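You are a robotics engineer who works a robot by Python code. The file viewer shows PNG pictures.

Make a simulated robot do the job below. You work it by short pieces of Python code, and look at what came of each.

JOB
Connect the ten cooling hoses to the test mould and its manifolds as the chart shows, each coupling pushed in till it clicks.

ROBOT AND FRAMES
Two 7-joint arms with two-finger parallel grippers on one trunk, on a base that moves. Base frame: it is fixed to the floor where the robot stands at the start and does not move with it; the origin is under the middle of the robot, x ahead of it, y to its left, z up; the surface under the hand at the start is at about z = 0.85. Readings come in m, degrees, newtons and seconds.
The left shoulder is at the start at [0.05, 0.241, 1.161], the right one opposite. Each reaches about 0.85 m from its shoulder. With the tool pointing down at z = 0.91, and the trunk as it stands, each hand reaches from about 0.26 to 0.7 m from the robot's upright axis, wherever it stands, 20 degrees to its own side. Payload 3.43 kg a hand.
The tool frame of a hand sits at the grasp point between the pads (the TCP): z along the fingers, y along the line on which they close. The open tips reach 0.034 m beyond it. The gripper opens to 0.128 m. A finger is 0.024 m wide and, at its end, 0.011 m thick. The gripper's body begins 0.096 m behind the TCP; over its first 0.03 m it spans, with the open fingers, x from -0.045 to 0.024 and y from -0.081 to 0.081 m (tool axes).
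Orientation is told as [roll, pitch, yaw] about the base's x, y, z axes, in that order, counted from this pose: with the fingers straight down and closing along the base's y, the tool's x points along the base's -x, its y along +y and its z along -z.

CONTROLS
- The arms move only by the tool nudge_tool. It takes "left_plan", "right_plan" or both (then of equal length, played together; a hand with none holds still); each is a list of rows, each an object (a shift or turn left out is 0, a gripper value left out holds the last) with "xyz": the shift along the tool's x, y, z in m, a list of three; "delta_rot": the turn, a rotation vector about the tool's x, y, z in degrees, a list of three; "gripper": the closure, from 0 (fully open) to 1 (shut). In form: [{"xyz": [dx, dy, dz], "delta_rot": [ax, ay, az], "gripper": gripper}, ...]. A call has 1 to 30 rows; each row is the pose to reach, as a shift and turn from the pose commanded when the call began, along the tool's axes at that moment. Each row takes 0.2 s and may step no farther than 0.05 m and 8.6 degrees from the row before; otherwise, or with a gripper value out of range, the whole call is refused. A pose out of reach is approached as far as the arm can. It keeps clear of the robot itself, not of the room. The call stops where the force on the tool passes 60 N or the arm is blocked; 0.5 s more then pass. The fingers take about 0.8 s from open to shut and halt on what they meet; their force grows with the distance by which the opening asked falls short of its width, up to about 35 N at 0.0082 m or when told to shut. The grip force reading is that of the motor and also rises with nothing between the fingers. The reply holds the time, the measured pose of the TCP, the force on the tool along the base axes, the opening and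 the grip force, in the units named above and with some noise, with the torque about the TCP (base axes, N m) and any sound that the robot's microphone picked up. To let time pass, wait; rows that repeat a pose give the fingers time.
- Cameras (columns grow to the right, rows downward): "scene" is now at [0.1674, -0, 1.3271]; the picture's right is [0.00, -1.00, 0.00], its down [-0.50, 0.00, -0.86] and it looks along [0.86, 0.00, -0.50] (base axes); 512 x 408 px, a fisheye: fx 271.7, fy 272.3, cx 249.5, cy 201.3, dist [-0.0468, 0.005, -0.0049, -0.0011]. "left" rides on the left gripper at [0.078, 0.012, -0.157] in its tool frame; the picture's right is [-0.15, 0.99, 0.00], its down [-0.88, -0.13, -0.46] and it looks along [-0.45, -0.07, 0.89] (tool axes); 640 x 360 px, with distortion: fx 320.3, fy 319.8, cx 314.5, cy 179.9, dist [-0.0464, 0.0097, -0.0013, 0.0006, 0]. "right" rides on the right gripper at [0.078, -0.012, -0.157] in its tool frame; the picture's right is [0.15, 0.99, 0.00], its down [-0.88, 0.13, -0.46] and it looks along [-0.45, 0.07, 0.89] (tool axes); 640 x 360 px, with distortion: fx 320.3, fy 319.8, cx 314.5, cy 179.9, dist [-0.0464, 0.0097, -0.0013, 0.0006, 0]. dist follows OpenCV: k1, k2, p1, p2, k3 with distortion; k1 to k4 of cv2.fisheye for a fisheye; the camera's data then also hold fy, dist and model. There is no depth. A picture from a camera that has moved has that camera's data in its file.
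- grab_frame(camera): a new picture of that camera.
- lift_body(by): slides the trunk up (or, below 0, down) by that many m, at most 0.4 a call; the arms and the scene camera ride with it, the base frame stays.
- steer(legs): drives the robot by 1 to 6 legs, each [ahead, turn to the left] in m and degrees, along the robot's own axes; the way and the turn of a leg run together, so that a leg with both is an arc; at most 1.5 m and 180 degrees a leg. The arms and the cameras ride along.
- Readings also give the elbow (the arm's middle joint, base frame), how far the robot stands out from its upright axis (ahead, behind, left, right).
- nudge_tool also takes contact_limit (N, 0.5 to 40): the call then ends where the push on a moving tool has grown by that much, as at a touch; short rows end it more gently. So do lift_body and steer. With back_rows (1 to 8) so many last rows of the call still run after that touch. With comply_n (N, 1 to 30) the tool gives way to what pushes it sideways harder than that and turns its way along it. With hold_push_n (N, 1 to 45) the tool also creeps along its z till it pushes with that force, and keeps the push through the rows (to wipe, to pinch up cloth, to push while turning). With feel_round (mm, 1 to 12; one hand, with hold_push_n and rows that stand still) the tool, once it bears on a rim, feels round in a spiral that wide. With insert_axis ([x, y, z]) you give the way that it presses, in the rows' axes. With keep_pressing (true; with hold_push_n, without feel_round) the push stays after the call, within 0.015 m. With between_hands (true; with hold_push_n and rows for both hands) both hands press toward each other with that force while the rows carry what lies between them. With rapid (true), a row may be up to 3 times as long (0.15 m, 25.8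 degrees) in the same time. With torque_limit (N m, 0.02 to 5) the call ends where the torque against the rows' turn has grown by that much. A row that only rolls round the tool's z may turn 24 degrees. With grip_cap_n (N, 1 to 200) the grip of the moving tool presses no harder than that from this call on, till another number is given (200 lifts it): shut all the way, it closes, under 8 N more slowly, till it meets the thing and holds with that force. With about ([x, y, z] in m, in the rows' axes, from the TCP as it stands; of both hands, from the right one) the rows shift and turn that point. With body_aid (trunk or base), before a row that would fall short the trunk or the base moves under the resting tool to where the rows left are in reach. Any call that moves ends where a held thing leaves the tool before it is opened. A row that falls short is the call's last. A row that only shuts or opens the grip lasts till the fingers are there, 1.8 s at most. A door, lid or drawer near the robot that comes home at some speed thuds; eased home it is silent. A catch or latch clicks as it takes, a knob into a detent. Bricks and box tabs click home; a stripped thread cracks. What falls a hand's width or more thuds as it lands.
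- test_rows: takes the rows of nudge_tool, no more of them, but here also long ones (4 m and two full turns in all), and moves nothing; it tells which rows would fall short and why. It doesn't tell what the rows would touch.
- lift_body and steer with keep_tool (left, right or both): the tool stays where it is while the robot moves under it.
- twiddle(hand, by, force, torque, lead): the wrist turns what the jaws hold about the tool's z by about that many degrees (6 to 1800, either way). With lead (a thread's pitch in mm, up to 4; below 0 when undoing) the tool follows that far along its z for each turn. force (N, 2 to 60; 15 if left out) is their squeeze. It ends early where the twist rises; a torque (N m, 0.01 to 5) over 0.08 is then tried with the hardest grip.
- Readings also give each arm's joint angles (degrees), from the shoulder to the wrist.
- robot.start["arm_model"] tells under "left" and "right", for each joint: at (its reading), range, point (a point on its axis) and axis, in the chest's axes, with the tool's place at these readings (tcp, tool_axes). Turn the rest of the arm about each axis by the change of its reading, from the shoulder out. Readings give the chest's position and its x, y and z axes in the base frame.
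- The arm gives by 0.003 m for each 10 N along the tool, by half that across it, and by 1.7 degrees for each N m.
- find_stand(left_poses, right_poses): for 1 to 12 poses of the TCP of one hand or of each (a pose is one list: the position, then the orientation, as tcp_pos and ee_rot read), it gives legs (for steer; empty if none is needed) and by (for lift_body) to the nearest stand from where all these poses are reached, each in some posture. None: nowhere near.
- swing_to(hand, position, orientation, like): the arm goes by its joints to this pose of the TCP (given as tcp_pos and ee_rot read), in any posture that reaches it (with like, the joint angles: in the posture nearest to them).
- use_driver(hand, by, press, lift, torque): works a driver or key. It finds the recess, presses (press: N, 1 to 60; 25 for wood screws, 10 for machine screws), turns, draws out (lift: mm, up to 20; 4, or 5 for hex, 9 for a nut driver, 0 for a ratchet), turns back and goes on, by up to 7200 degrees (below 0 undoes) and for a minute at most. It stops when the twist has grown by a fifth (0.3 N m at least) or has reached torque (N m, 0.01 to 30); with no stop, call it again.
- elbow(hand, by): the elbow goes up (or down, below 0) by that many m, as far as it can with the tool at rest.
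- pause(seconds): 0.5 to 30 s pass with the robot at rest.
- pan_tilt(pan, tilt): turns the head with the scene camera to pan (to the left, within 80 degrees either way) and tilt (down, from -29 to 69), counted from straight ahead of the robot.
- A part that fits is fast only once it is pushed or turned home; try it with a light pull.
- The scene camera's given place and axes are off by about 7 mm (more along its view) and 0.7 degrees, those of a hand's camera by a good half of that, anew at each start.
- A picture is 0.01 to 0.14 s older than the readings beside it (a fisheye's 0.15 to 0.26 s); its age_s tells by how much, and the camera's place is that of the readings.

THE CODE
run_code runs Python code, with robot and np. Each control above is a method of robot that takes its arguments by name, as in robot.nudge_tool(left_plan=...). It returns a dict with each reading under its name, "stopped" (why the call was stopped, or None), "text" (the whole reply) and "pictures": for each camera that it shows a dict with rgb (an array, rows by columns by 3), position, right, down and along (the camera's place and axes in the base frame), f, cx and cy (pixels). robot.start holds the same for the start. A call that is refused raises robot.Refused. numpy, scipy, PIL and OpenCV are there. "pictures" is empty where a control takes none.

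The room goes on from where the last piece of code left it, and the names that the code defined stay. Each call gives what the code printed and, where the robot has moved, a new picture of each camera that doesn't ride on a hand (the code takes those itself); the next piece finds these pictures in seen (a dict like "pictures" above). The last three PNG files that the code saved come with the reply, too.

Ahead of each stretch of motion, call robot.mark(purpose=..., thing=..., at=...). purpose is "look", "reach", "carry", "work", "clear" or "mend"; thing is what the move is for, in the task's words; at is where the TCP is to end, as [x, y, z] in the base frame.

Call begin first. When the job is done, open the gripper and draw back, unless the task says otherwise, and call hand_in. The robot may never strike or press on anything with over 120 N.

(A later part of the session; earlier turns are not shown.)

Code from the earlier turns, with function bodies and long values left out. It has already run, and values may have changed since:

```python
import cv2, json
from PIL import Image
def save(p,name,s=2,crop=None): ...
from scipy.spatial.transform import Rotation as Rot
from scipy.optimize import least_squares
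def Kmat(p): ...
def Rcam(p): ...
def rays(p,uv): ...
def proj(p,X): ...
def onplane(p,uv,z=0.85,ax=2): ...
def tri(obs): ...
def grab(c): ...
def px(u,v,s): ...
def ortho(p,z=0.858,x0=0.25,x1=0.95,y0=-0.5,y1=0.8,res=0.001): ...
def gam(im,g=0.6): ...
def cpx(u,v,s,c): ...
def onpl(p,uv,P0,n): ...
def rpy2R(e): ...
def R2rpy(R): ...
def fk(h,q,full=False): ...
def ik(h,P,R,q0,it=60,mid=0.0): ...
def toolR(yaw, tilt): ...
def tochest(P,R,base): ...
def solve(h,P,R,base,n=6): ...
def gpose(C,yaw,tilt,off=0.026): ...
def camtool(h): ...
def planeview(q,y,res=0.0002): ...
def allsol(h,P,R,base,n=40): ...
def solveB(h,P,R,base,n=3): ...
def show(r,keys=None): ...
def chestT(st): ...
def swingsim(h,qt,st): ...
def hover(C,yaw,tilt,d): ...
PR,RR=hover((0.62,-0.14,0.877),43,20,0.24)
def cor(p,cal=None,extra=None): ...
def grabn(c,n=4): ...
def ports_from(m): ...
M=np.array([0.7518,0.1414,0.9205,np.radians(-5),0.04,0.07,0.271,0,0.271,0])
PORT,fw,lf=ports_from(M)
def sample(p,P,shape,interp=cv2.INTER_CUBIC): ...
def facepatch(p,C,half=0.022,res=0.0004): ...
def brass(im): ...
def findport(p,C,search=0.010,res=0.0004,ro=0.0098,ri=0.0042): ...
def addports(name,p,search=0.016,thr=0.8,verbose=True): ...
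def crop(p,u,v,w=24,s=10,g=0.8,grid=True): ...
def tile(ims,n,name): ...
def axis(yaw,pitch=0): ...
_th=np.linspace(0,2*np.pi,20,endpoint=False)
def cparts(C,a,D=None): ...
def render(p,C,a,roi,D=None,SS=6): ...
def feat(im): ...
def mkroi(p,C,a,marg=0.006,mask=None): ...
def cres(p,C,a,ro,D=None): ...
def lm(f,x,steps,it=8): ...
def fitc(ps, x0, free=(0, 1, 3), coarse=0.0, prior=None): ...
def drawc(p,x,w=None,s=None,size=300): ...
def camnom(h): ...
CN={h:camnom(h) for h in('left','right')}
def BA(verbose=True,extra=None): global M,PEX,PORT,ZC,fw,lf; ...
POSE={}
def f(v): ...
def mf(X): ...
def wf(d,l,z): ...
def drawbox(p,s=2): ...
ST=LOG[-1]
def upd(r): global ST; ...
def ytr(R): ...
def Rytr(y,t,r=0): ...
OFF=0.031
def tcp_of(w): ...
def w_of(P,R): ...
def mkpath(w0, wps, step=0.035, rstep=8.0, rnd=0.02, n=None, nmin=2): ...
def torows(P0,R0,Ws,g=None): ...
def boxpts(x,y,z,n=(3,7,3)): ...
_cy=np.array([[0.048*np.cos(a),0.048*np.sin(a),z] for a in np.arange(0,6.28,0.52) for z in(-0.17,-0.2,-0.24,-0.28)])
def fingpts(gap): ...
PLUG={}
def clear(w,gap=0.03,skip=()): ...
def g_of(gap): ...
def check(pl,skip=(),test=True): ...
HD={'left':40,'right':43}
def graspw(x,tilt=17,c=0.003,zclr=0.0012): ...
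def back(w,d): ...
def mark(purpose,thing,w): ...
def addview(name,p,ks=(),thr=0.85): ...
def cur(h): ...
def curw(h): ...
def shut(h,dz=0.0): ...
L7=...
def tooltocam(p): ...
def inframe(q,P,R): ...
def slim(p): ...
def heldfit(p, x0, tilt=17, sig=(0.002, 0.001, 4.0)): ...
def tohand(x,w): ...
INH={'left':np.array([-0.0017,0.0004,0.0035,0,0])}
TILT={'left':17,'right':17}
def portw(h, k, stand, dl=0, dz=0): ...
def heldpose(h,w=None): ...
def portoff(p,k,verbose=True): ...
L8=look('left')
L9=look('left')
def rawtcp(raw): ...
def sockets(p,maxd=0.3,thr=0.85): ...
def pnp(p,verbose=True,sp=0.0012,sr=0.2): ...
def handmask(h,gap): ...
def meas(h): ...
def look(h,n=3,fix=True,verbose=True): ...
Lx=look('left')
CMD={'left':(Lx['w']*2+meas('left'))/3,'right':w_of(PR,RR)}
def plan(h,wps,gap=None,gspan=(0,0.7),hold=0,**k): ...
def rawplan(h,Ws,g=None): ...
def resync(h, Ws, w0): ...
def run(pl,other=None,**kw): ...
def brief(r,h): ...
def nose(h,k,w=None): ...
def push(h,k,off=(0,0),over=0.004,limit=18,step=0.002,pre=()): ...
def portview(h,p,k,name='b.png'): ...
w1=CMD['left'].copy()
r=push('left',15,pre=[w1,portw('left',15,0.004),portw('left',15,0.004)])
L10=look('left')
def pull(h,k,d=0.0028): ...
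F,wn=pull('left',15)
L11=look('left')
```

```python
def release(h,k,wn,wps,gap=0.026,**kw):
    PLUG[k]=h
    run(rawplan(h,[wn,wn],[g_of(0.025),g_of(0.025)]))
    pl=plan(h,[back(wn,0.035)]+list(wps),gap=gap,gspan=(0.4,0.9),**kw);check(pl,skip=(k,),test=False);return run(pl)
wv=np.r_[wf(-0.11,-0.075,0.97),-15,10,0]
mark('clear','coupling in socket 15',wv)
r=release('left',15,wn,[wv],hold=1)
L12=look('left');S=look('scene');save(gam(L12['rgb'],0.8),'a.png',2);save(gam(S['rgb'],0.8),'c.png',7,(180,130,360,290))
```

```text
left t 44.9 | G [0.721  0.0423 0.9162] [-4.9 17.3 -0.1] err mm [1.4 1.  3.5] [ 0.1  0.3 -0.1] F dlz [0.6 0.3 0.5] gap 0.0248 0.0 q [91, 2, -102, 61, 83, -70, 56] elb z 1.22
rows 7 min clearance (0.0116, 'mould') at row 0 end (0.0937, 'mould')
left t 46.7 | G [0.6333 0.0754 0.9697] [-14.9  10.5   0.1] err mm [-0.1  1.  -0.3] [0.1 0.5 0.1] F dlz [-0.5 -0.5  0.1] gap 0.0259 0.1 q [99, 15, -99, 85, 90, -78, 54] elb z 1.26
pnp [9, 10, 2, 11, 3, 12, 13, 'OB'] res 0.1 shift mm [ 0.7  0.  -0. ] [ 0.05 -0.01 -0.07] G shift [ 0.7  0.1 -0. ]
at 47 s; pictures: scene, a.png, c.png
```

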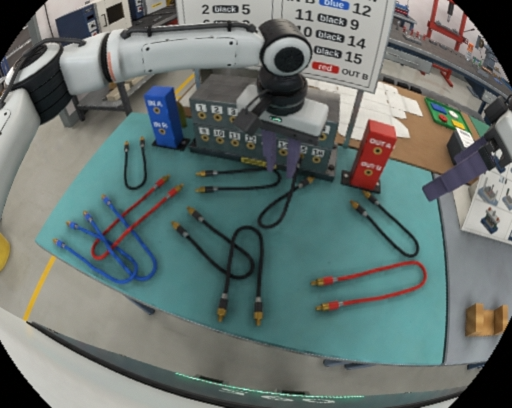

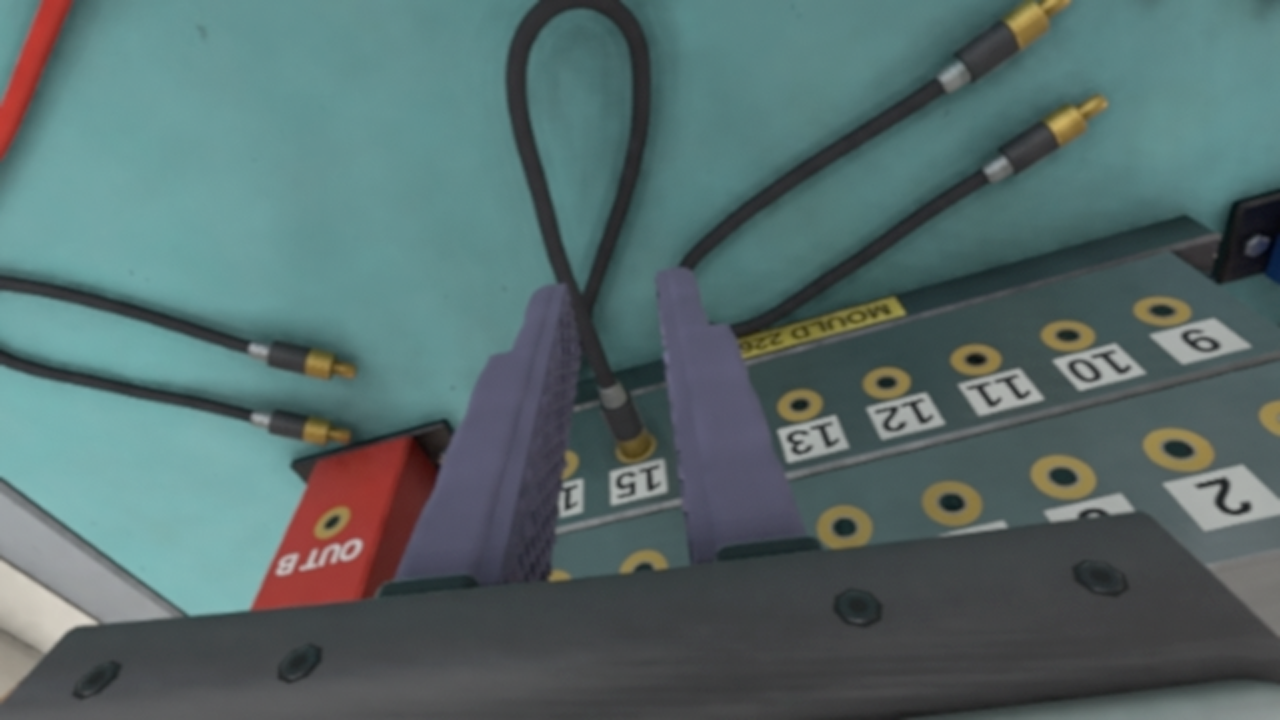

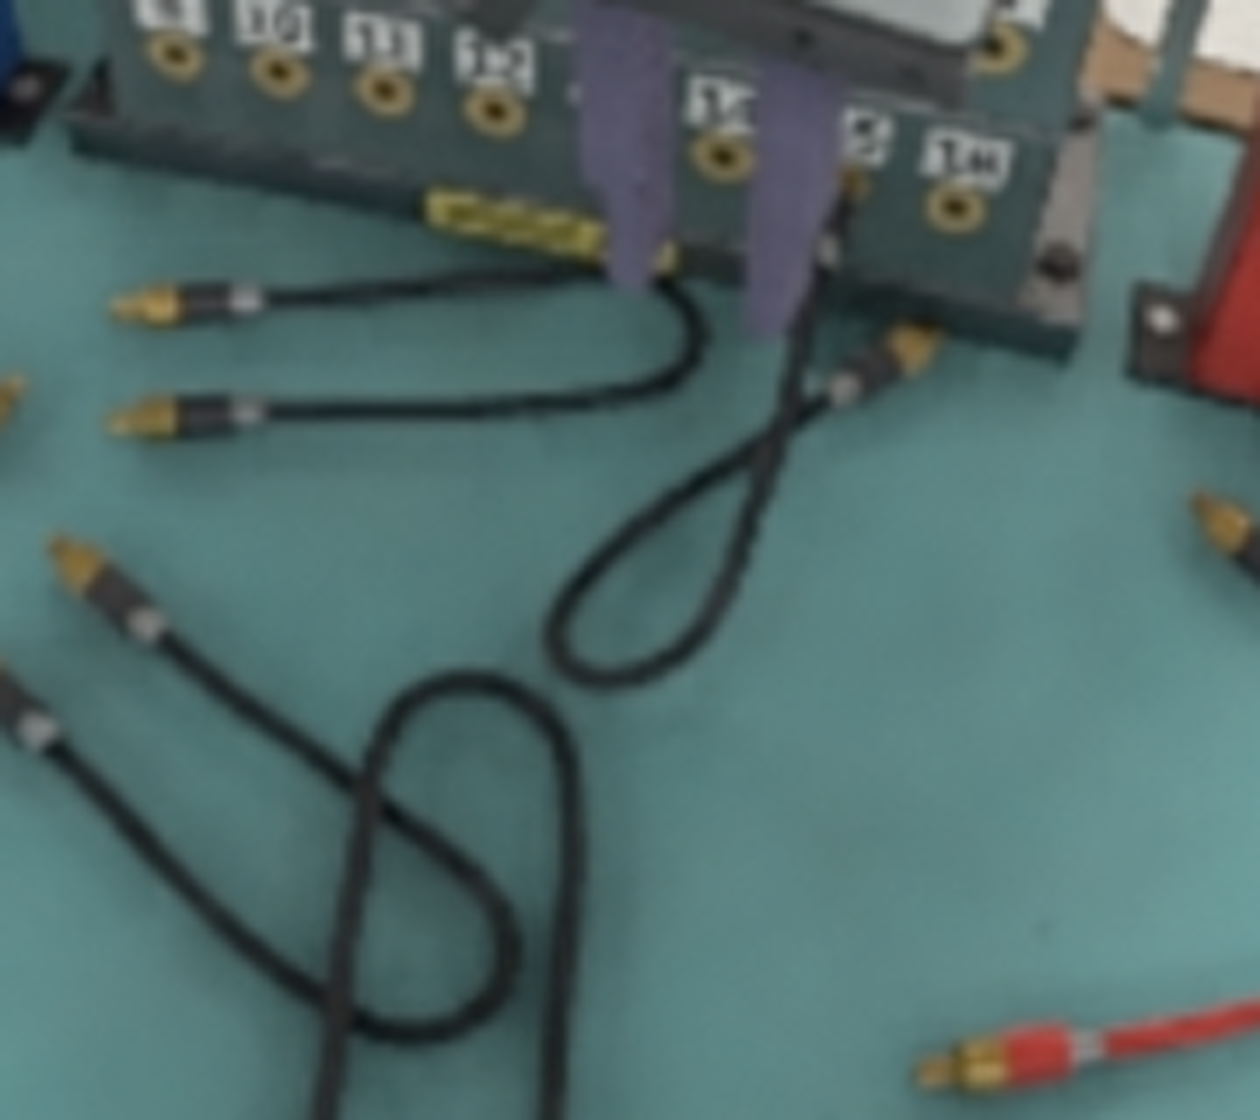

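```python
def orthom(p,z=0.855,d0=-0.3,d1=0.02,l0=-0.25,l1=0.25,res=0.0005,g=0.75):
    ds=np.arange(d1,d0,-res);ls=np.arange(l1,l0,-res);Lg,Dg=np.meshgrid(ls,ds)
    P=np.r_[M[:2],z]+Dg[...,None]*fw+Lg[...,None]*lf;P=P.reshape(-1,3)
    u=proj(p,P).astype(np.float32);c_=(P-p['position'])@Rcam(p);bad=c_[:,2]<0.01
    if p.get('model')!='fisheye': bad|=np.hypot(c_[:,0],c_[:,1])>1.5*c_[:,2]
    u[bad]=-10
    im=np.ascontiguousarray(gam(cv2.remap(p['rgb'],u[:,0].reshape(Dg.shape),u[:,1].reshape(Dg.shape),cv2.INTER_CUBIC),g))
    for d in np.arange(np.ceil(d0/0.05)*0.05,d1,0.05):
        r_=int(round((d1-d)/res));cv2.putText(im,'%.2f'%d,(2,r_+4),0,0.45,(255,255,0),1)
        for l in np.arange(np.ceil(l0/0.05)*0.05,l1,0.05): cv2.drawMarker(im,(int(round((l1-l)/res)),r_),(255,255,0),cv2.MARKER_CROSS,6,1)
    for l in np.arange(np.ceil(l0/0.05)*0.05,l1,0.05): cv2.putText(im,'%.2f'%l,(int(round((l1-l)/res))-15,14),0,0.45,(255,255,0),1)
    return im
Image.fromarray(np.hstack([orthom(L12,l0=-0.2,l1=0.17),orthom(S,l0=-0.2,l1=0.17)])).save('a.png')
xb,e=fitc([S,L11],np.r_[wf(-0.036,-0.12,ZC),-35,0],coarse=0.006);print(xb,e,mf(xb[:3]))
```

```text
[  0.7068   0.021    0.8595 -45.5693   0.    ] 0.23399900988002245 [[-0.0322 -0.1218  0.8595]]
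at 47 s; pictures: a.png
```

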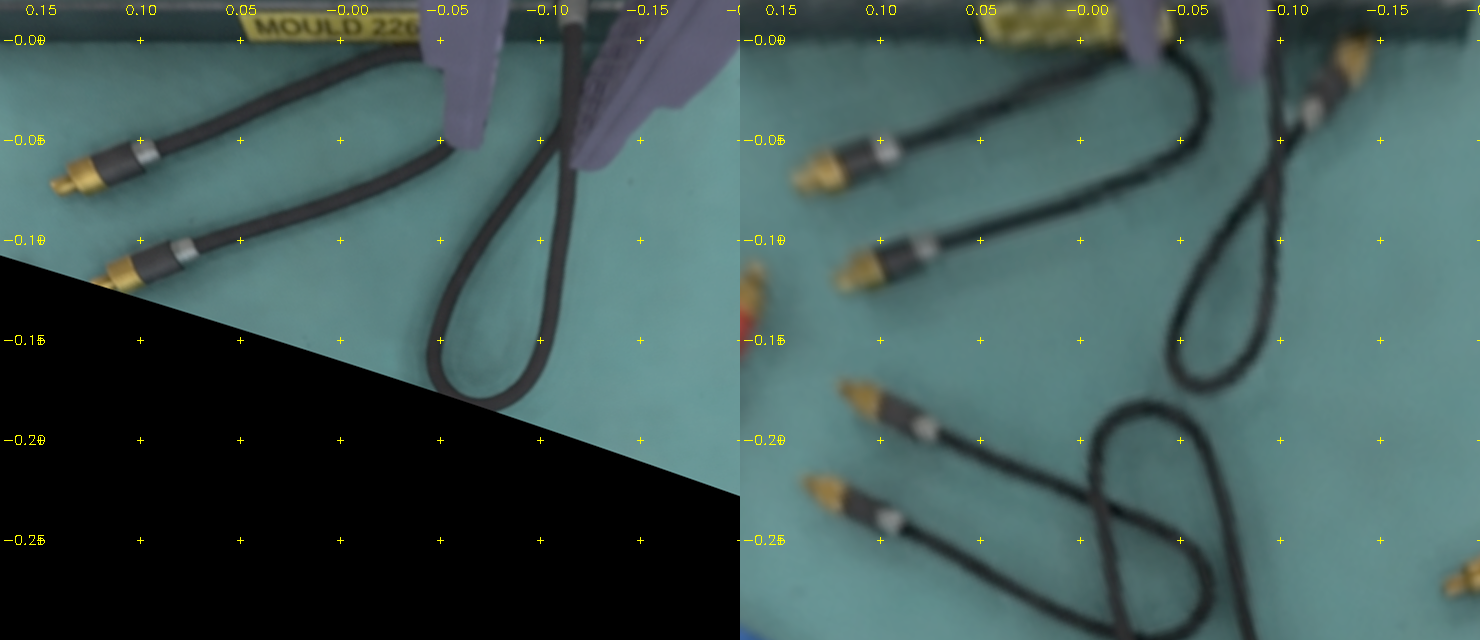

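```python
def drawhand(p,w,s=4,cropb=(150,20,400,220)):
    im=np.ascontiguousarray(cv2.resize(gam(p['rgb'],0.7),None,fx=s,fy=s,interpolation=cv2.INTER_CUBIC));P,R=tcp_of(w)
    for b in [(-0.045,0.024,-0.081,0.081,-0.126,-0.096),(-0.048,0.03,-0.081,0.081,-0.16,-0.126),(0.04,0.105,-0.035,0.035,-0.19,-0.14)]:
        V=[P+R@np.array([b[i],b[2+j],b[4+k]]) for i in(0,1) for j in(0,1) for k in(0,1)]
        for i in range(8):
            for d in(1,2,4):
                if not i&d: cv2.polylines(im,[((proj(p,np.linspace(V[i],V[i+d],8))+0.5)*s-0.5).round().astype(np.int32)],False,(255,255,0),1,cv2.LINE_AA)
    return im[cropb[1]*s:cropb[3]*s,cropb[0]*s:cropb[2]*s]
Image.fromarray(drawhand(S,CMD['left'])).save('a.png')
for k in ('K1a','K1b'):
    x,e=fitc([S,L12],np.r_[POSE[k][:2],ZC,POSE[k][3:]],coarse=0.003);print(k,x,e,x-POSE[k]);POSE[k]=x
def graspw(x,tilt=17,c=0.003,zclr=0.0,roll=0):
    a=axis(x[3],x[4]);G=np.array(x[:3])+c*a;R=Rytr(x[3],tilt+x[4],roll)
    depth=(0.0075+0.0013-zclr-0.012*np.sin(np.radians(tilt))-0.011*abs(np.sin(np.radians(roll))))/np.cos(np.radians(tilt))
    return np.r_[G+(depth-(0.034-OFF))*R[:,2],x[3],tilt+x[4],roll]
for rl in(0,3,-3): wg=graspw(POSE['K1b'],roll=rl);print(wg,clear(wg))
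```

```text
K1a [  0.6951   0.2526   0.8595 106.2475   0.    ] 0.09352843855071455 [-0.0003  0.      0.0005  0.426   0.    ]
K1b [  0.6454   0.2378   0.8595 106.8043   0.    ] 0.07908890494065043 [-0.0001  0.0001  0.0005  0.3509  0.    ]
[  0.6443   0.2414   0.8571 106.8043  17.       0.    ] (0.0073, 'mould')
[  0.6442   0.2412   0.8577 106.8043  17.       3.    ] (-0.0011, 'mould')
[  0.6444   0.2412   0.8577 106.8043  17.      -3.    ] (0.0165, 'mould')
at 47 s; pictures: a.png
```

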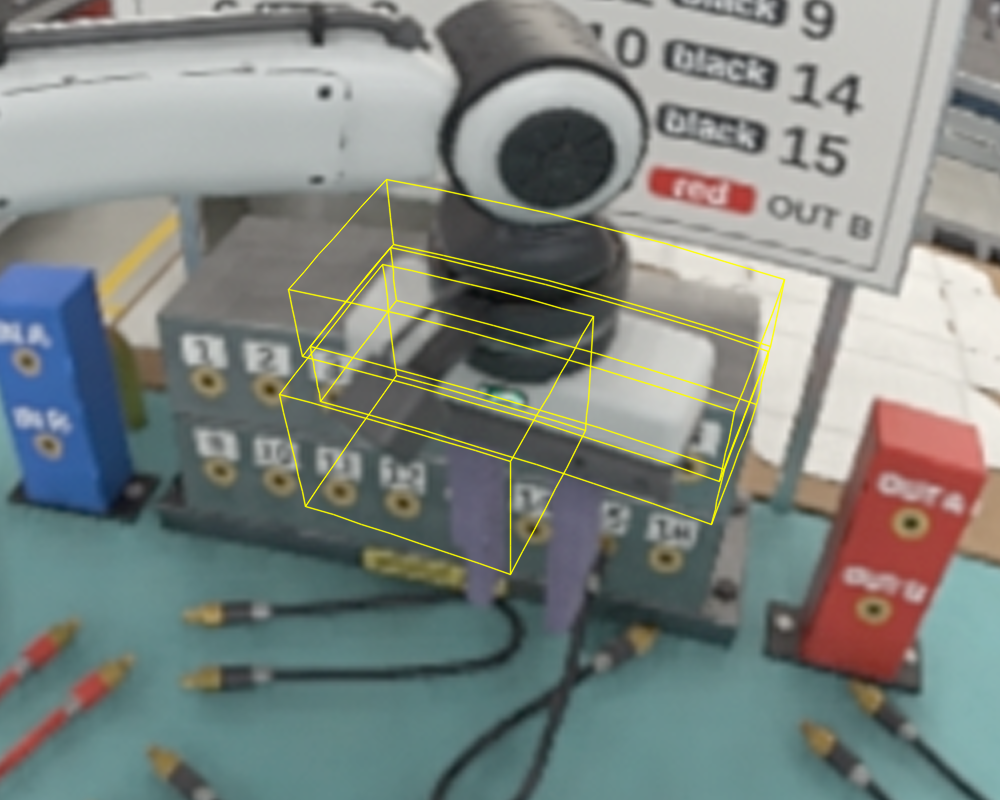

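```python
BODY=np.vstack([boxpts((-0.045,0.024),(-0.069,0.069),(-0.126,-0.096),(4,17,3)),boxpts((-0.048,0.03),(-0.069,0.069),(-0.15,-0.126),(4,17,3)),boxpts((0.04,0.105),(-0.025,0.025),(-0.19,-0.14)),_cy])
UP={'left':0.0028,'right':0.0028}
def near(w,h,lo=None):
    w=np.array(np.r_[w,0][:6],float)
    if lo is not None: w[3]=(w[3]-lo)%360+lo
    return w
def approach(h,x,thing,tilt=17,gap=0.034,via=(),roll=0,d=0.04,go=True,skip=(),**k):
    wg=graspw(x,tilt,roll=roll);pl=plan(h,list(via)+[back(wg,d+0.03),back(wg,d)],gap=gap,hold=1,**k);c=check(pl,skip);print('   at grasp',clear(wg,gap,skip))
    if not go: return pl
    if c<0.004 or 'every row is in reach' not in pl['test']['text']: print('NOT RUN');return None
    mark('reach',thing,wg);r=run(pl);p=look(h);x2,e=fitc([p],x,coarse=0.003);print('   fit',x2,round(e,2),'moved',((x2-x)*[1000,1000,1000,1,1]).round(1))
    Image.fromarray(np.hstack([gam(cv2.resize(p['rgb'],(1067,600),interpolation=cv2.INTER_CUBIC)[:,33:1033],0.8),drawc(p,x2,size=600)])).save('a.png')
    return p,x2,e
def take(h,p,x,tilt=17,roll=0,press=0.002,c=0.003):
    wg=graspw(x,tilt,c=c,roll=roll);wg[3]+=360*np.round((CMD[h][3]-wg[3])/360);wg[:2]+=0.5*(CMD[h]-p['w'])[:2];wg[2]-=press
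    Ws=list(mkpath(CMD[h],[back(wg,0.005)],step=0.02))+[back(wg,0.0025),wg,wg]
    r=run(rawplan(h,Ws));Fz=r[h+'_ft_force'][2]
    r=run(rawplan(h,[wg],[1.0]));TILT[h]=tilt;ROLL[h]=roll
    q=look(h,verbose=False);return held(h,q,x)
ROLL={'left':0,'right':0}
def held(h,q,x,up=None):
    if up is None: up=x[2]-0.0007-q['w'][2] if False else UP[h]+0.0115*(np.sin(np.radians(17))-np.sin(np.radians(TILT[h])))
    f=inframe(tooltocam(q),*tcp_of([0,0,0,0,TILT[h],0]));f['mask']=slim(q)
    a,e=fitc([f],[-0.002,0.0003 if h=='left' else 0,up,0,0],free=(0,));INH[h]=a
    print('   in hand',a,round(e,2),'| up by picture pose %.4f'%(x[2]-0.0007-q['w'][2]));Image.fromarray(drawc(f,a,size=500)).save('b.png');REF[h]=q;return q
REF={}
p,x,e=approach('left',POSE['K1b'],'coupling of the second black hose')
if e<0.25: q=take('left',p,x)
```

```text
rows 20 min clearance (0.0189, 'mould') at row 18 end (0.0189, 'mould')
  test: every row is in reach
   at grasp (0.0194, 'mould')
left t 50.9 | G [0.6484 0.2314 0.8976] [107.1  17.3  -0.3] err mm [0.7 1.3 2.2] [ 0.3  0.3 -0.3] F dlz [-1.   0.  -1.1] gap 0.033 0.1 q [92, 14, -107, 64, 91, -91, 155] elb z 1.22
pnp [9, 10, 11] res 0.13999999999999999 shift mm [0.7 0.1 0.1] [ 0.01 -0.05 -0.04] G shift [1.  0.1 0.1]
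   fit [  0.6454   0.2377   0.8595 107.6275   0.    ] 0.12 moved [ 0.1 -0.   0.   0.8  0. ]
left t 52.4 | G [0.644  0.2431 0.8564] [107.5  17.3  -0.3] err mm [0.3 2.6 1.3] [-0.1  0.3 -0.3] F dlz [0.4 0.6 0. ] gap 0.033 0.0 q [88, 15, -109, 64, 89, -87, 155] elb z 1.20
left t 53.2 | G [0.6442 0.243  0.8569] [108.1  17.4  -0.3] err mm [0.5 2.5 1.8] [ 0.5  0.4 -0.3] F dlz [-0.1  0.2  0.5] gap 0.015 35.3 q [88, 15, -109, 63, 90, -87, 156] elb z 1.20
   in hand [-0.0049  0.0003  0.0028  0.      0.    ] 0.12 | up by picture pose 0.0021
at 53 s; pictures: scene, a.png, b.png
```

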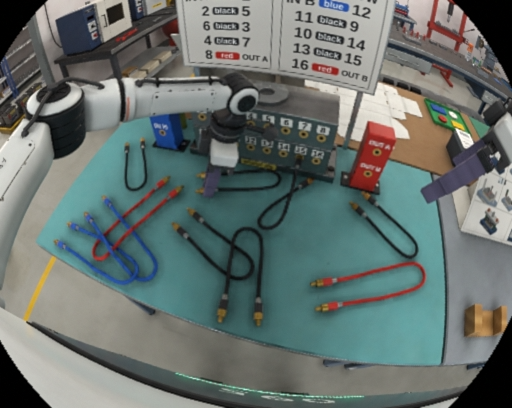

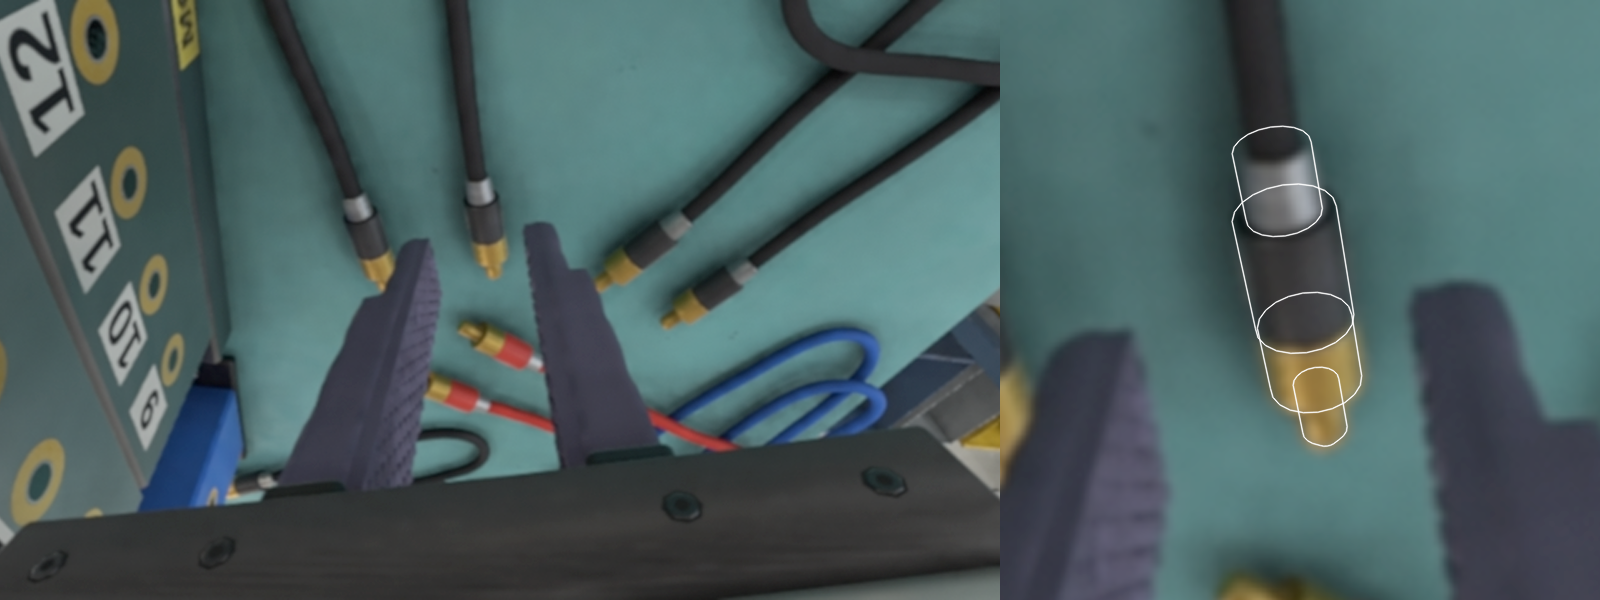

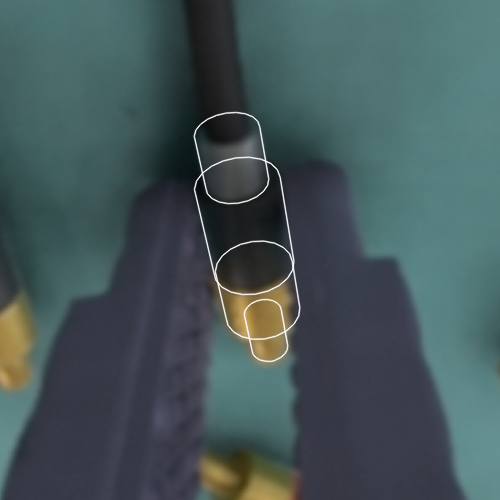

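```python
INH['left']=np.array([-0.0042,0.0003,0.0021,0,0])
def learn(h,p,a=0.4):
    d=p['w']-CMD[h];CMD[h]=CMD[h]+a*d;return d
learn('left',q)
def carry(h,k,thing,via,lift=0.03,stand=0.012,pre=0.05,go=True,other=None,**kw):
    ws=portw(h,k,stand);wps=([CMD[h]+[0,0,lift,0,0,0]] if lift else [])+list(via)+[portw(h,k,pre),ws]
    pl=plan(h,wps,hold=1,**kw);c=check(pl)
    if not go: return pl
    if c<0.003 or 'every row is in reach' not in pl['test']['text']: print('NOT RUN');return None
    mark('carry',thing,ws);r=run(pl);p=look(h);portview(h,p,k);return p
def portw(h,k,stand,dl=0,dz=0):
    i=INH[h];C=PORT[k]-(0.034+stand)*fw+dl*lf+[0,0,dz];Y=np.degrees(M[3])
    return np.r_[C-i[0]*fw-i[1]*lf-[0,0,i[2]],Y,TILT[h]-i[4],0]
def W(d,l,z,yaw=-5,tilt=17,roll=0): return np.r_[wf(d,l,z),yaw,tilt,roll]
p=carry('left',9,'black hose to socket 9',[W(-0.125,0.10,0.95,55),W(-0.125,0.07,0.95,-5)])
```

```text
rows 22 min clearance (0.0192, 'mould') at row 0 end (0.0294, 'mould')
  test: every row is in reach
left t 58.0 | G [0.7211 0.2828 0.9157] [-5.  17.3 -0. ] err mm [0.9 0.3 1.6] [-0.   0.3 -0. ] F dlz [ 0.3  0.4 -0.2] gap 0.0148 34.5 q [95, 37, -107, 80, 85, -63, 40] elb z 1.23
pnp [11, 12, 13, 14, 'IB'] res 0.08000000000000002 shift mm [ 1.7 -0.5 -1.1] [ 0.02 -0.02  0.02] G shift [ 1.7 -0.4 -1.1]
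   by picture: nose vs socket mm [-9.4  0.4  1.1] angles [ 0.1  0.4 -0. ]
at 58 s; pictures: scene, b.png
```

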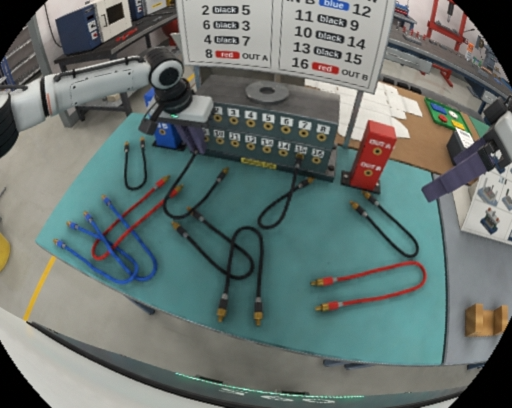

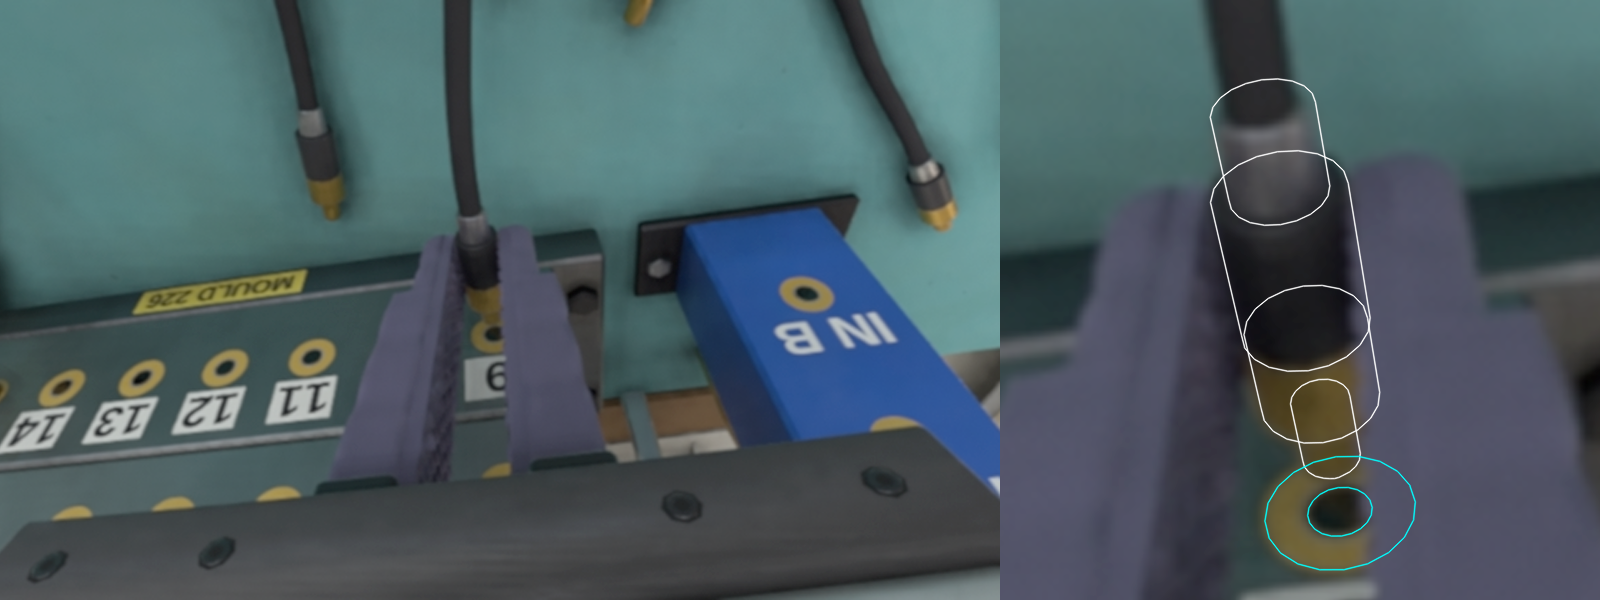

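```python
def plug(h,k,p,a=0.6,**kw):
    learn(h,p,a);mark('work','push coupling into socket %s'%k,portw(h,k,-0.012))
    r=push(h,k,**kw);ok='snap' in r['text'] or 'click' in r['text']
    if not ok:
        q=look(h);portview(h,q,k);return None
    F,wn=pull(h,k,0.0042);q=look(h);portview(h,q,k);n=nose(h,k,q['w'])
    return wn if (F>2 and n[0]>0.0095) else None
wn=plug('left',9,p);print(wn)
S=look('scene');xb,e=fitc([REF['left'] if False else p],np.r_[onplane(p,[((318+33)/1067*640,150/600*360)],ZC)[0],0,0],coarse=0.003);print(xb,e,mf(xb[:3]))
xb,e=fitc([S],xb,coarse=0.006);print(xb,e,mf(xb[:3]),clear(graspw(xb)))
```

```text
left t 61.1 | G [0.7399 0.2808 0.9147] [-4.9 16.   0.1] err mm [-8.2  0.8  0.6] [ 0.1 -1.   0.1] F dlz [-14.6   0.1   2.4] gap 0.0148 35.0 q [95, 33, -107, 72, 89, -64, 35] elb z 1.23
   nose vs socket mm [7.8 0.1 0. ] torque [0.06, 0.31, 0.03]
pnp [11, 12, 13, 14, 'IB'] res 0.1 shift mm [ 0.5 -0.4 -0.4] [-0.   -0.01 -0.08] G shift [ 0.4 -0.6 -0.4]
   by picture: nose vs socket mm [ 8.7  0.2 -0.2] angles [ 0.1 -1.   0. ]
None
[  0.6915   0.2216   0.8595 -14.4961   0.    ] 0.09389166098939301 [[-0.065   0.0767  0.8595]]
[  0.6993   0.2158   0.8595 -18.0518   0.    ] 0.07337682929787447 [[-0.0568  0.0716  0.8595]] (0.0293, 'plate')
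at 61 s; pictures: scene, b.png
```

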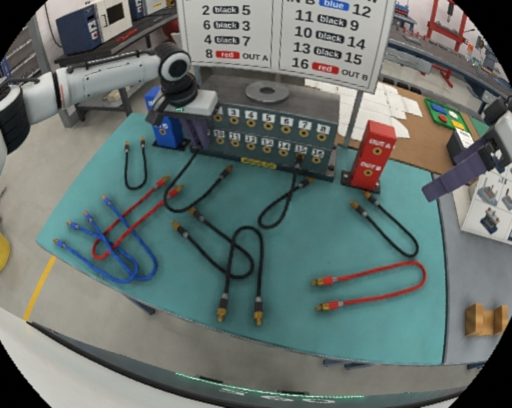

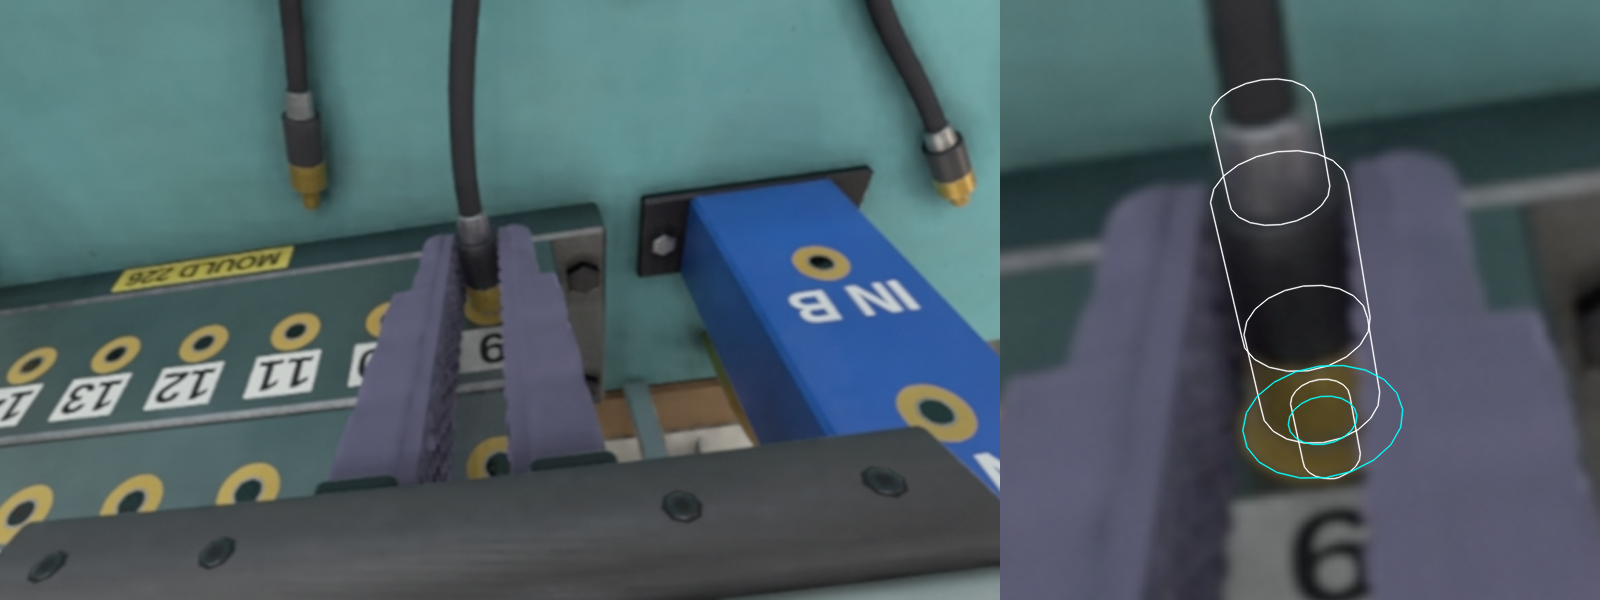

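```python
def more(h,k,d=0.004,fmax=36):
    for i in range(4):
        w=CMD[h].copy();Ws=[w+np.r_[fw*d*f_,0,0,0] for f_ in(0.5,1,1)]
        r=run(rawplan(h,Ws));F=-np.array(r[h+'_ft_force'])@fw;print('   nose',(nose(h,k)*1000).round(1))
        if 'snap' in r['text'] or 'click' in r['text']: return True
        if F>fmax-7 or r['stopped']: return False
    return False
if more('left',9):
    F,wn=pull('left',9,0.0042)
q=look('left');portview('left',q,9)
S=look('scene');xb,e=fitc([S,q],xb,coarse=0.003);print(xb,e,mf(xb[:3]),clear(graspw(xb)))
```

```text
left t 62.0 | G [0.744  0.2801 0.915 ] [-5.  16.   0.2] err mm [-8.1  0.4  0.9] [ 0.  -1.   0.2] F dlz [-15.2   1.1   2.3] gap 0.0148 34.8 q [94, 32, -107, 70, 90, -64, 34] elb z 1.23
    ['heard: snap']
   nose [11.9 -0.3  0.4]
left t 62.8 | G [0.7442 0.2806 0.9136] [-4.8 17.7  0.1] err mm [ 4.4 -0.1 -0.5] [0.2 0.7 0.1] F dlz [ 7.7  1.5 -2.7] gap 0.0148 34.8 q [95, 34, -107, 74, 87, -63, 37] elb z 1.23
   pull 7.7 N, nose [12.1  0.4 -0.1]
pnp [11, 12, 13, 14, 'IB'] res 0.12 shift mm [ 0.1 -0.5 -0.6] [ 0.06  0.03 -0.04] G shift [ 0.  -0.4 -0.7]
   by picture: nose vs socket mm [12.9  0.2 -0.1] angles [0.2 0.7 0.1]
[  0.7083   0.2127   0.8595 -22.9172   0.    ] 0.14651390064462905 [[-0.0475  0.0692  0.8595]] (0.0171, 'mould')
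at 63 s; pictures: scene, b.png
```

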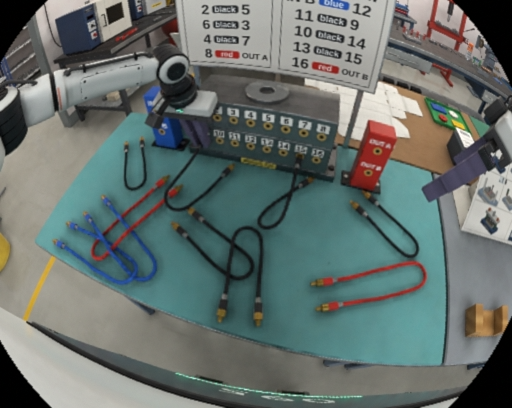

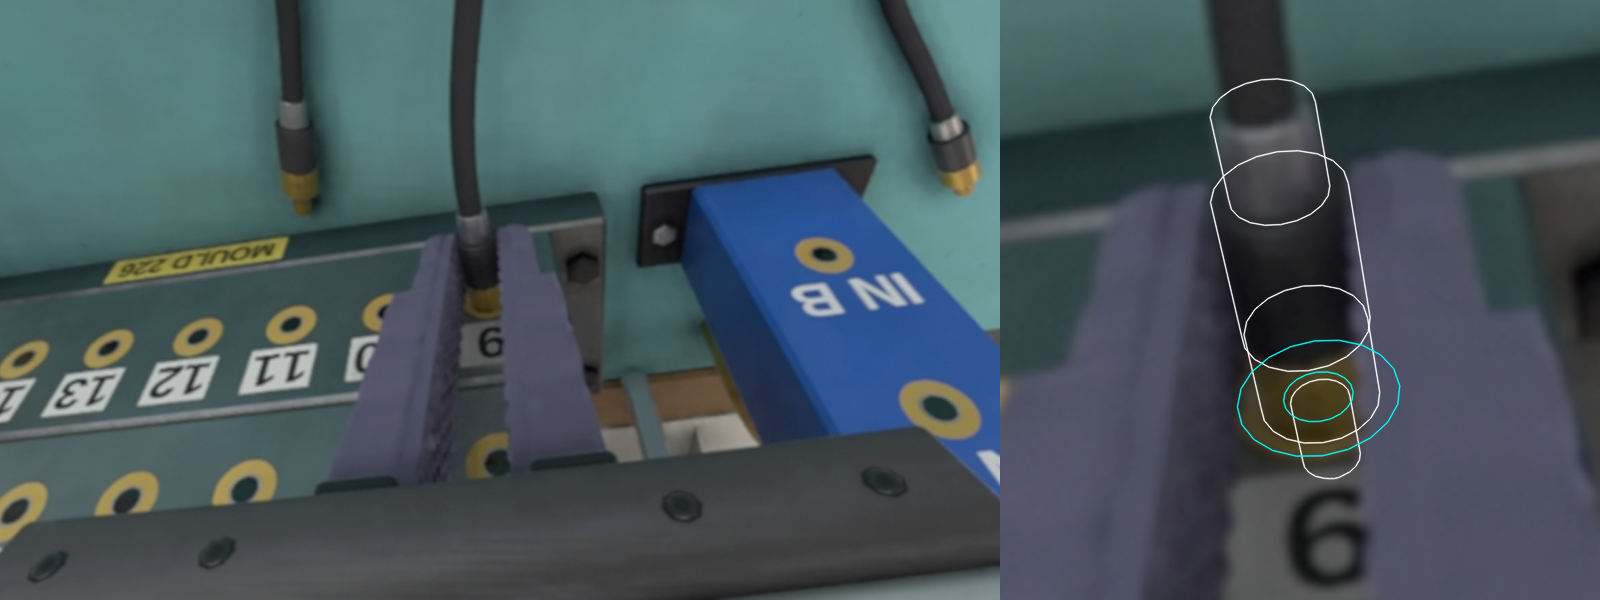

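```python
def letgo(h,k,wn,gap=0.025):
    PLUG[k]=h;mark('clear','coupling in socket %s'%k,back(wn,0.035))
    return run(rawplan(h,[wn,wn],[g_of(gap),g_of(gap)]))
def approach(h,x,thing,tilt=17,gap=0.034,via=(),roll=0,d=0.04,go=True,skip=(),lead=0.03,**k):
    wg=graspw(x,tilt,roll=roll);pl=plan(h,list(via)+([back(wg,d+lead)] if lead else [])+[back(wg,d)],gap=gap,hold=1,**k);c=check(pl,skip);print('   at grasp',clear(wg,gap,skip))
    if not go: return pl
    if c<0.003 or 'every row is in reach' not in pl['test']['text']: print('NOT RUN');return None,None,9
    mark('reach',thing,wg);r=run(pl);p=look(h);learn(h,p);x2,e=fitc([p],x,coarse=0.003);print('   fit',x2,round(e,2),'moved',((x2-x)*[1000,1000,1000,1,1]).round(1))
    Image.fromarray(np.hstack([gam(cv2.resize(p['rgb'],(1067,600),interpolation=cv2.INTER_CUBIC)[:,33:1033],0.8),drawc(p,x2,size=600)])).save('a.png')
    return p,x2,e
def take(h,p,x,tilt=17,roll=0,press=0.002,c=0.003):
    wg=graspw(x,tilt,c=c,roll=roll);wg[3]+=360*np.round((CMD[h][3]-wg[3])/360);wg[2]-=press
    Ws=list(mkpath(CMD[h],[back(wg,0.005)],step=0.02))+[back(wg,0.0025),wg,wg]
    r=run(rawplan(h,Ws));Fz=r[h+'_ft_force'][2]
    r=run(rawplan(h,[wg],[1.0]));TILT[h]=tilt+x[4];ROLL[h]=roll;Fz=(Fz+r[h+'_ft_force'][2])/2
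    q=look(h,verbose=False)
    touch=UP[h]+0.0115*(np.sin(np.radians(17))-np.sin(np.radians(tilt)));pic=x[2]-0.0007-(q['w'][2]*0.6+meas(h)[2]*0.4)
    up=(0.75*touch+0.25*pic) if Fz>1.2 else min(pic,touch);TILT[h]=tilt
    return held(h,q,x,up)
letgo('left',9,wn)
p,x,e=approach('left',xb,'free end of the hose from socket 9',via=[back(wn,0.035)],skip=(9,),gspan=(0.4,0.9),gap=0.03,lead=0.04)
```

```text
left t 63.8 | G [0.7435 0.28   0.9136] [-4.9 16.9 -0.2] err mm [-0.5 -0.4 -0.5] [ 0.1 -0.1 -0.2] F dlz [ 0.2 -0.7 -0.4] gap 0.0246 0.1 q [94, 33, -107, 73, 88, -63, 35] elb z 1.23
rows 8 min clearance (0.008, 'mould') at row 0 end (0.0282, 'mould')
  test: every row is in reach
   at grasp (0.0171, 'mould')
left t 66.3 | G [0.6998 0.2155 0.8955] [-23.2  16.9  -0. ] err mm [-1.2 -0.3  0.2] [-0.2 -0.1 -0. ] F dlz [-0.1 -0.7  0.5] gap 0.03 0.1 q [93, 33, -106, 83, 86, -60, 28] elb z 1.23
   fit [  0.7088   0.2133   0.8595 -22.9026   0.    ] 0.11 moved [0.5 0.6 0.  0.  0. ]
at 66 s; pictures: scene, a.png
```

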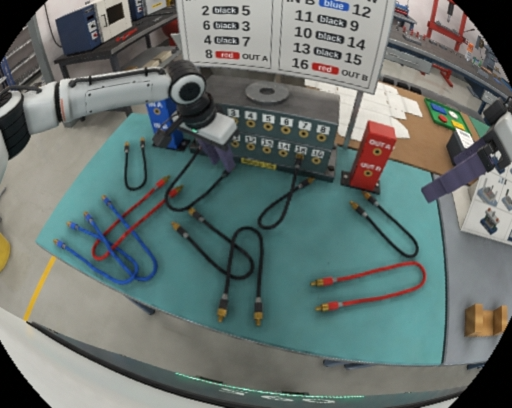

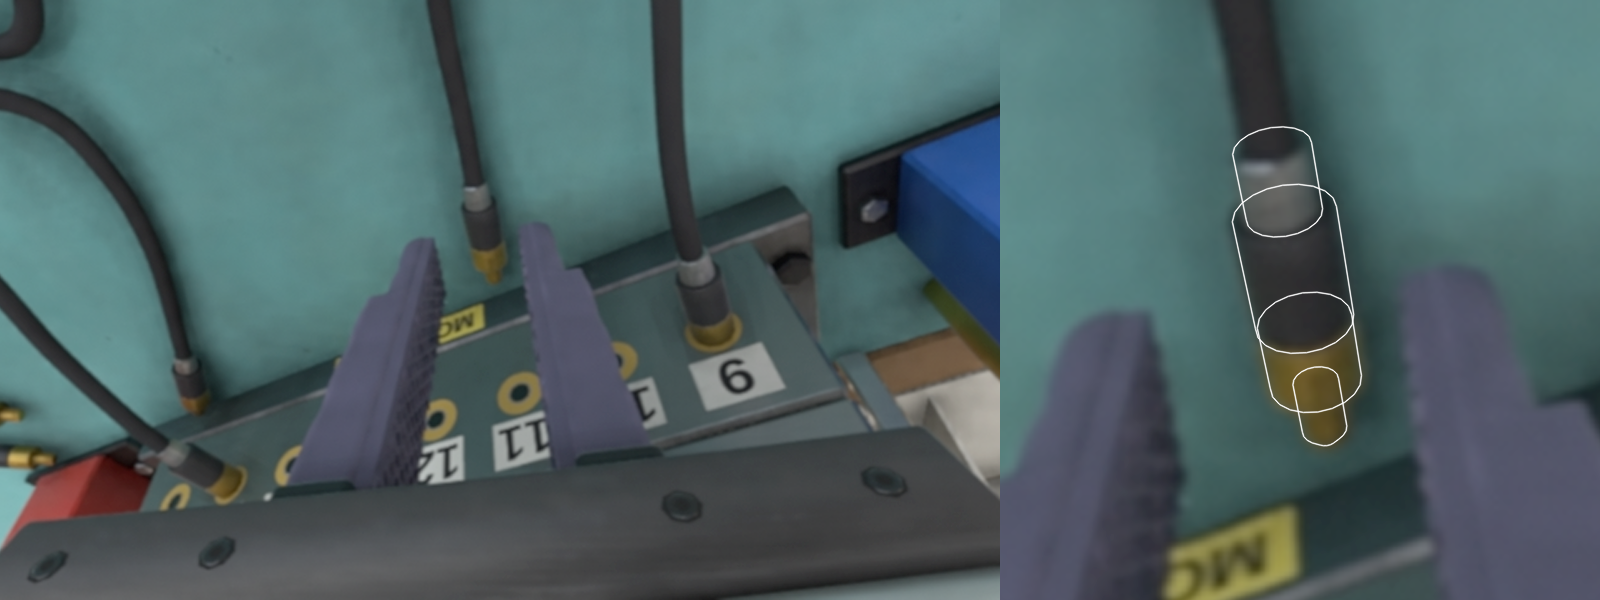

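```python
q=take('left',p,x)
if 0.012<ST['left_finger_gap']<0.017:
    p=carry('left',11,'black hose to socket 11',[],lift=0.02,pre=0.032,step=0.025,rnd=0.01)
```

```text
left t 67.9 | G [0.7114 0.2117 0.857 ] [-23.1  16.9  -0. ] err mm [-0.8 -0.2  1.9] [-0.2 -0.1 -0. ] F dlz [-0.3  0.8  0.1] gap 0.03 0.2 q [90, 30, -109, 78, 86, -56, 26] elb z 1.21
left t 68.6 | G [0.7115 0.2121 0.8571] [-22.8  17.   -0.1] err mm [-0.8  0.3  2. ] [ 0.1 -0.  -0.1] F dlz [ 0.3 -0.5  0. ] gap 0.015 35.0 q [90, 30, -109, 78, 86, -56, 27] elb z 1.21
   in hand [-0.0017  0.0003  0.0019  0.      0.    ] 0.16 | up by picture pose 0.0019
rows 7 min clearance (0.017, 'mould') at row 0 end (0.032, 'mould')
  test: every row is in reach
left t 70.3 | G [0.7084 0.2024 0.9143] [-5.2 17.  -0.2] err mm [-2.2 -0.5  0. ] [-0.2  0.  -0.2] F dlz [ 0.2 -0.2 -0.5] gap 0.015 34.7 q [96, 28, -108, 82, 84, -64, 50] elb z 1.24
pnp [13, 14, 16, 'IB'] res 0.08000000000000002 shift mm [ 1.6  0.5 -1. ] [ 0.03 -0.02  0.  ] G shift [ 1.7  0.6 -1. ]
   by picture: nose vs socket mm [-12.2  -0.5  -0.4] angles [-0.2  0.  -0.3]
at 70 s; pictures: scene, b.png
```

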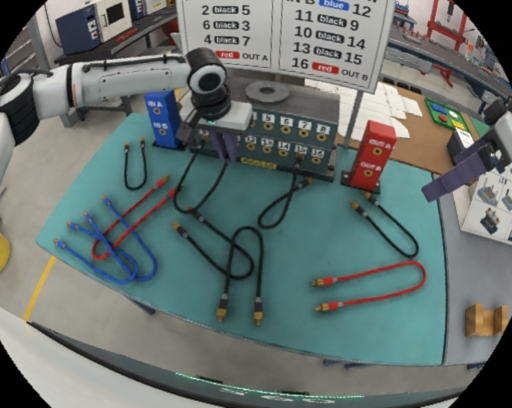

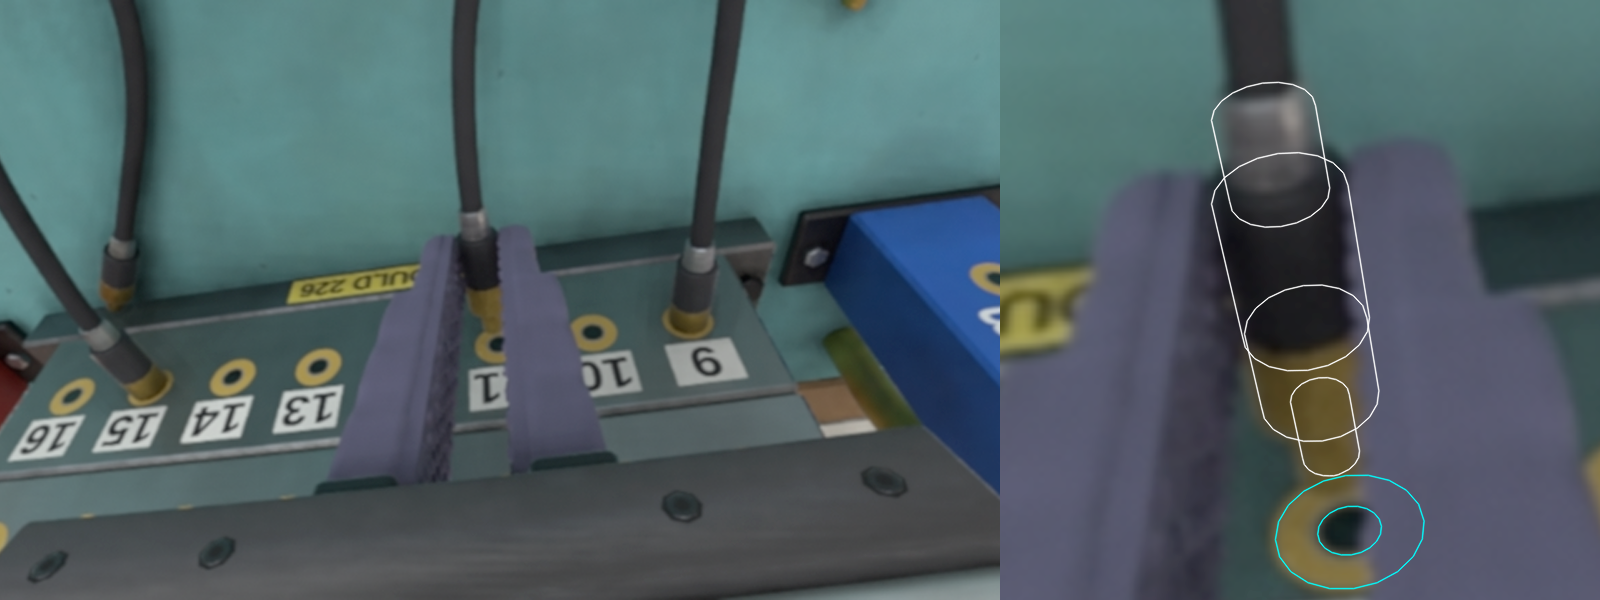

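```python
def hframe(h,q):
    f=inframe(tooltocam(q),*tcp_of([0,0,0,0,TILT[h],0]));f['mask']=slim(q);return f
def zoomh(h,q,a=None,s=10,g=0.6):
    f=hframe(h,q);u,v=proj(f,[0.006,0,0.002])[0].round();w,hh=22,42
    o=np.ascontiguousarray(gam(cv2.warpAffine(q['rgb'],np.array([[s,0,-(u-w)*s],[0,s,-(v-hh)*s]],float),(2*w*s,2*hh*s),flags=cv2.INTER_CUBIC),g))
    for b in range(int(np.ceil((v-hh)/5))*5,int(v+hh),5): y=int((b-v+hh)*s);cv2.line(o,(0,y),(12,y),(255,255,0),1);cv2.putText(o,str(b),(14,y+4),0,0.4,(255,255,0),1)
    if a is not None:
        for P,cl,_ in cparts(a[:3],axis(a[3],a[4]))[1:]:
            Q=(proj(f,P)-[u-w,v-hh])*s;cv2.polylines(o,[cv2.convexHull((Q*16).round().astype(np.int32))],True,(255,255,255),1,cv2.LINE_AA,4)
    return o
p=look('left',8)
tile([zoomh('left',REF['left']),zoomh('left',p),zoomh('left',REF['left'],INH['left'])],3,'a.png')
S=look('scene',6);save(gam(S['rgb'],0.7),'c.png',10,(170,110,290,220))
```

```text
pnp [13, 14, 16, 'IB'] res 0.06 shift mm [ 1.6  0.5 -1. ] [ 0.03 -0.02  0.  ] G shift [ 1.7  0.6 -1. ]
at 70 s; pictures: a.png, c.png
```

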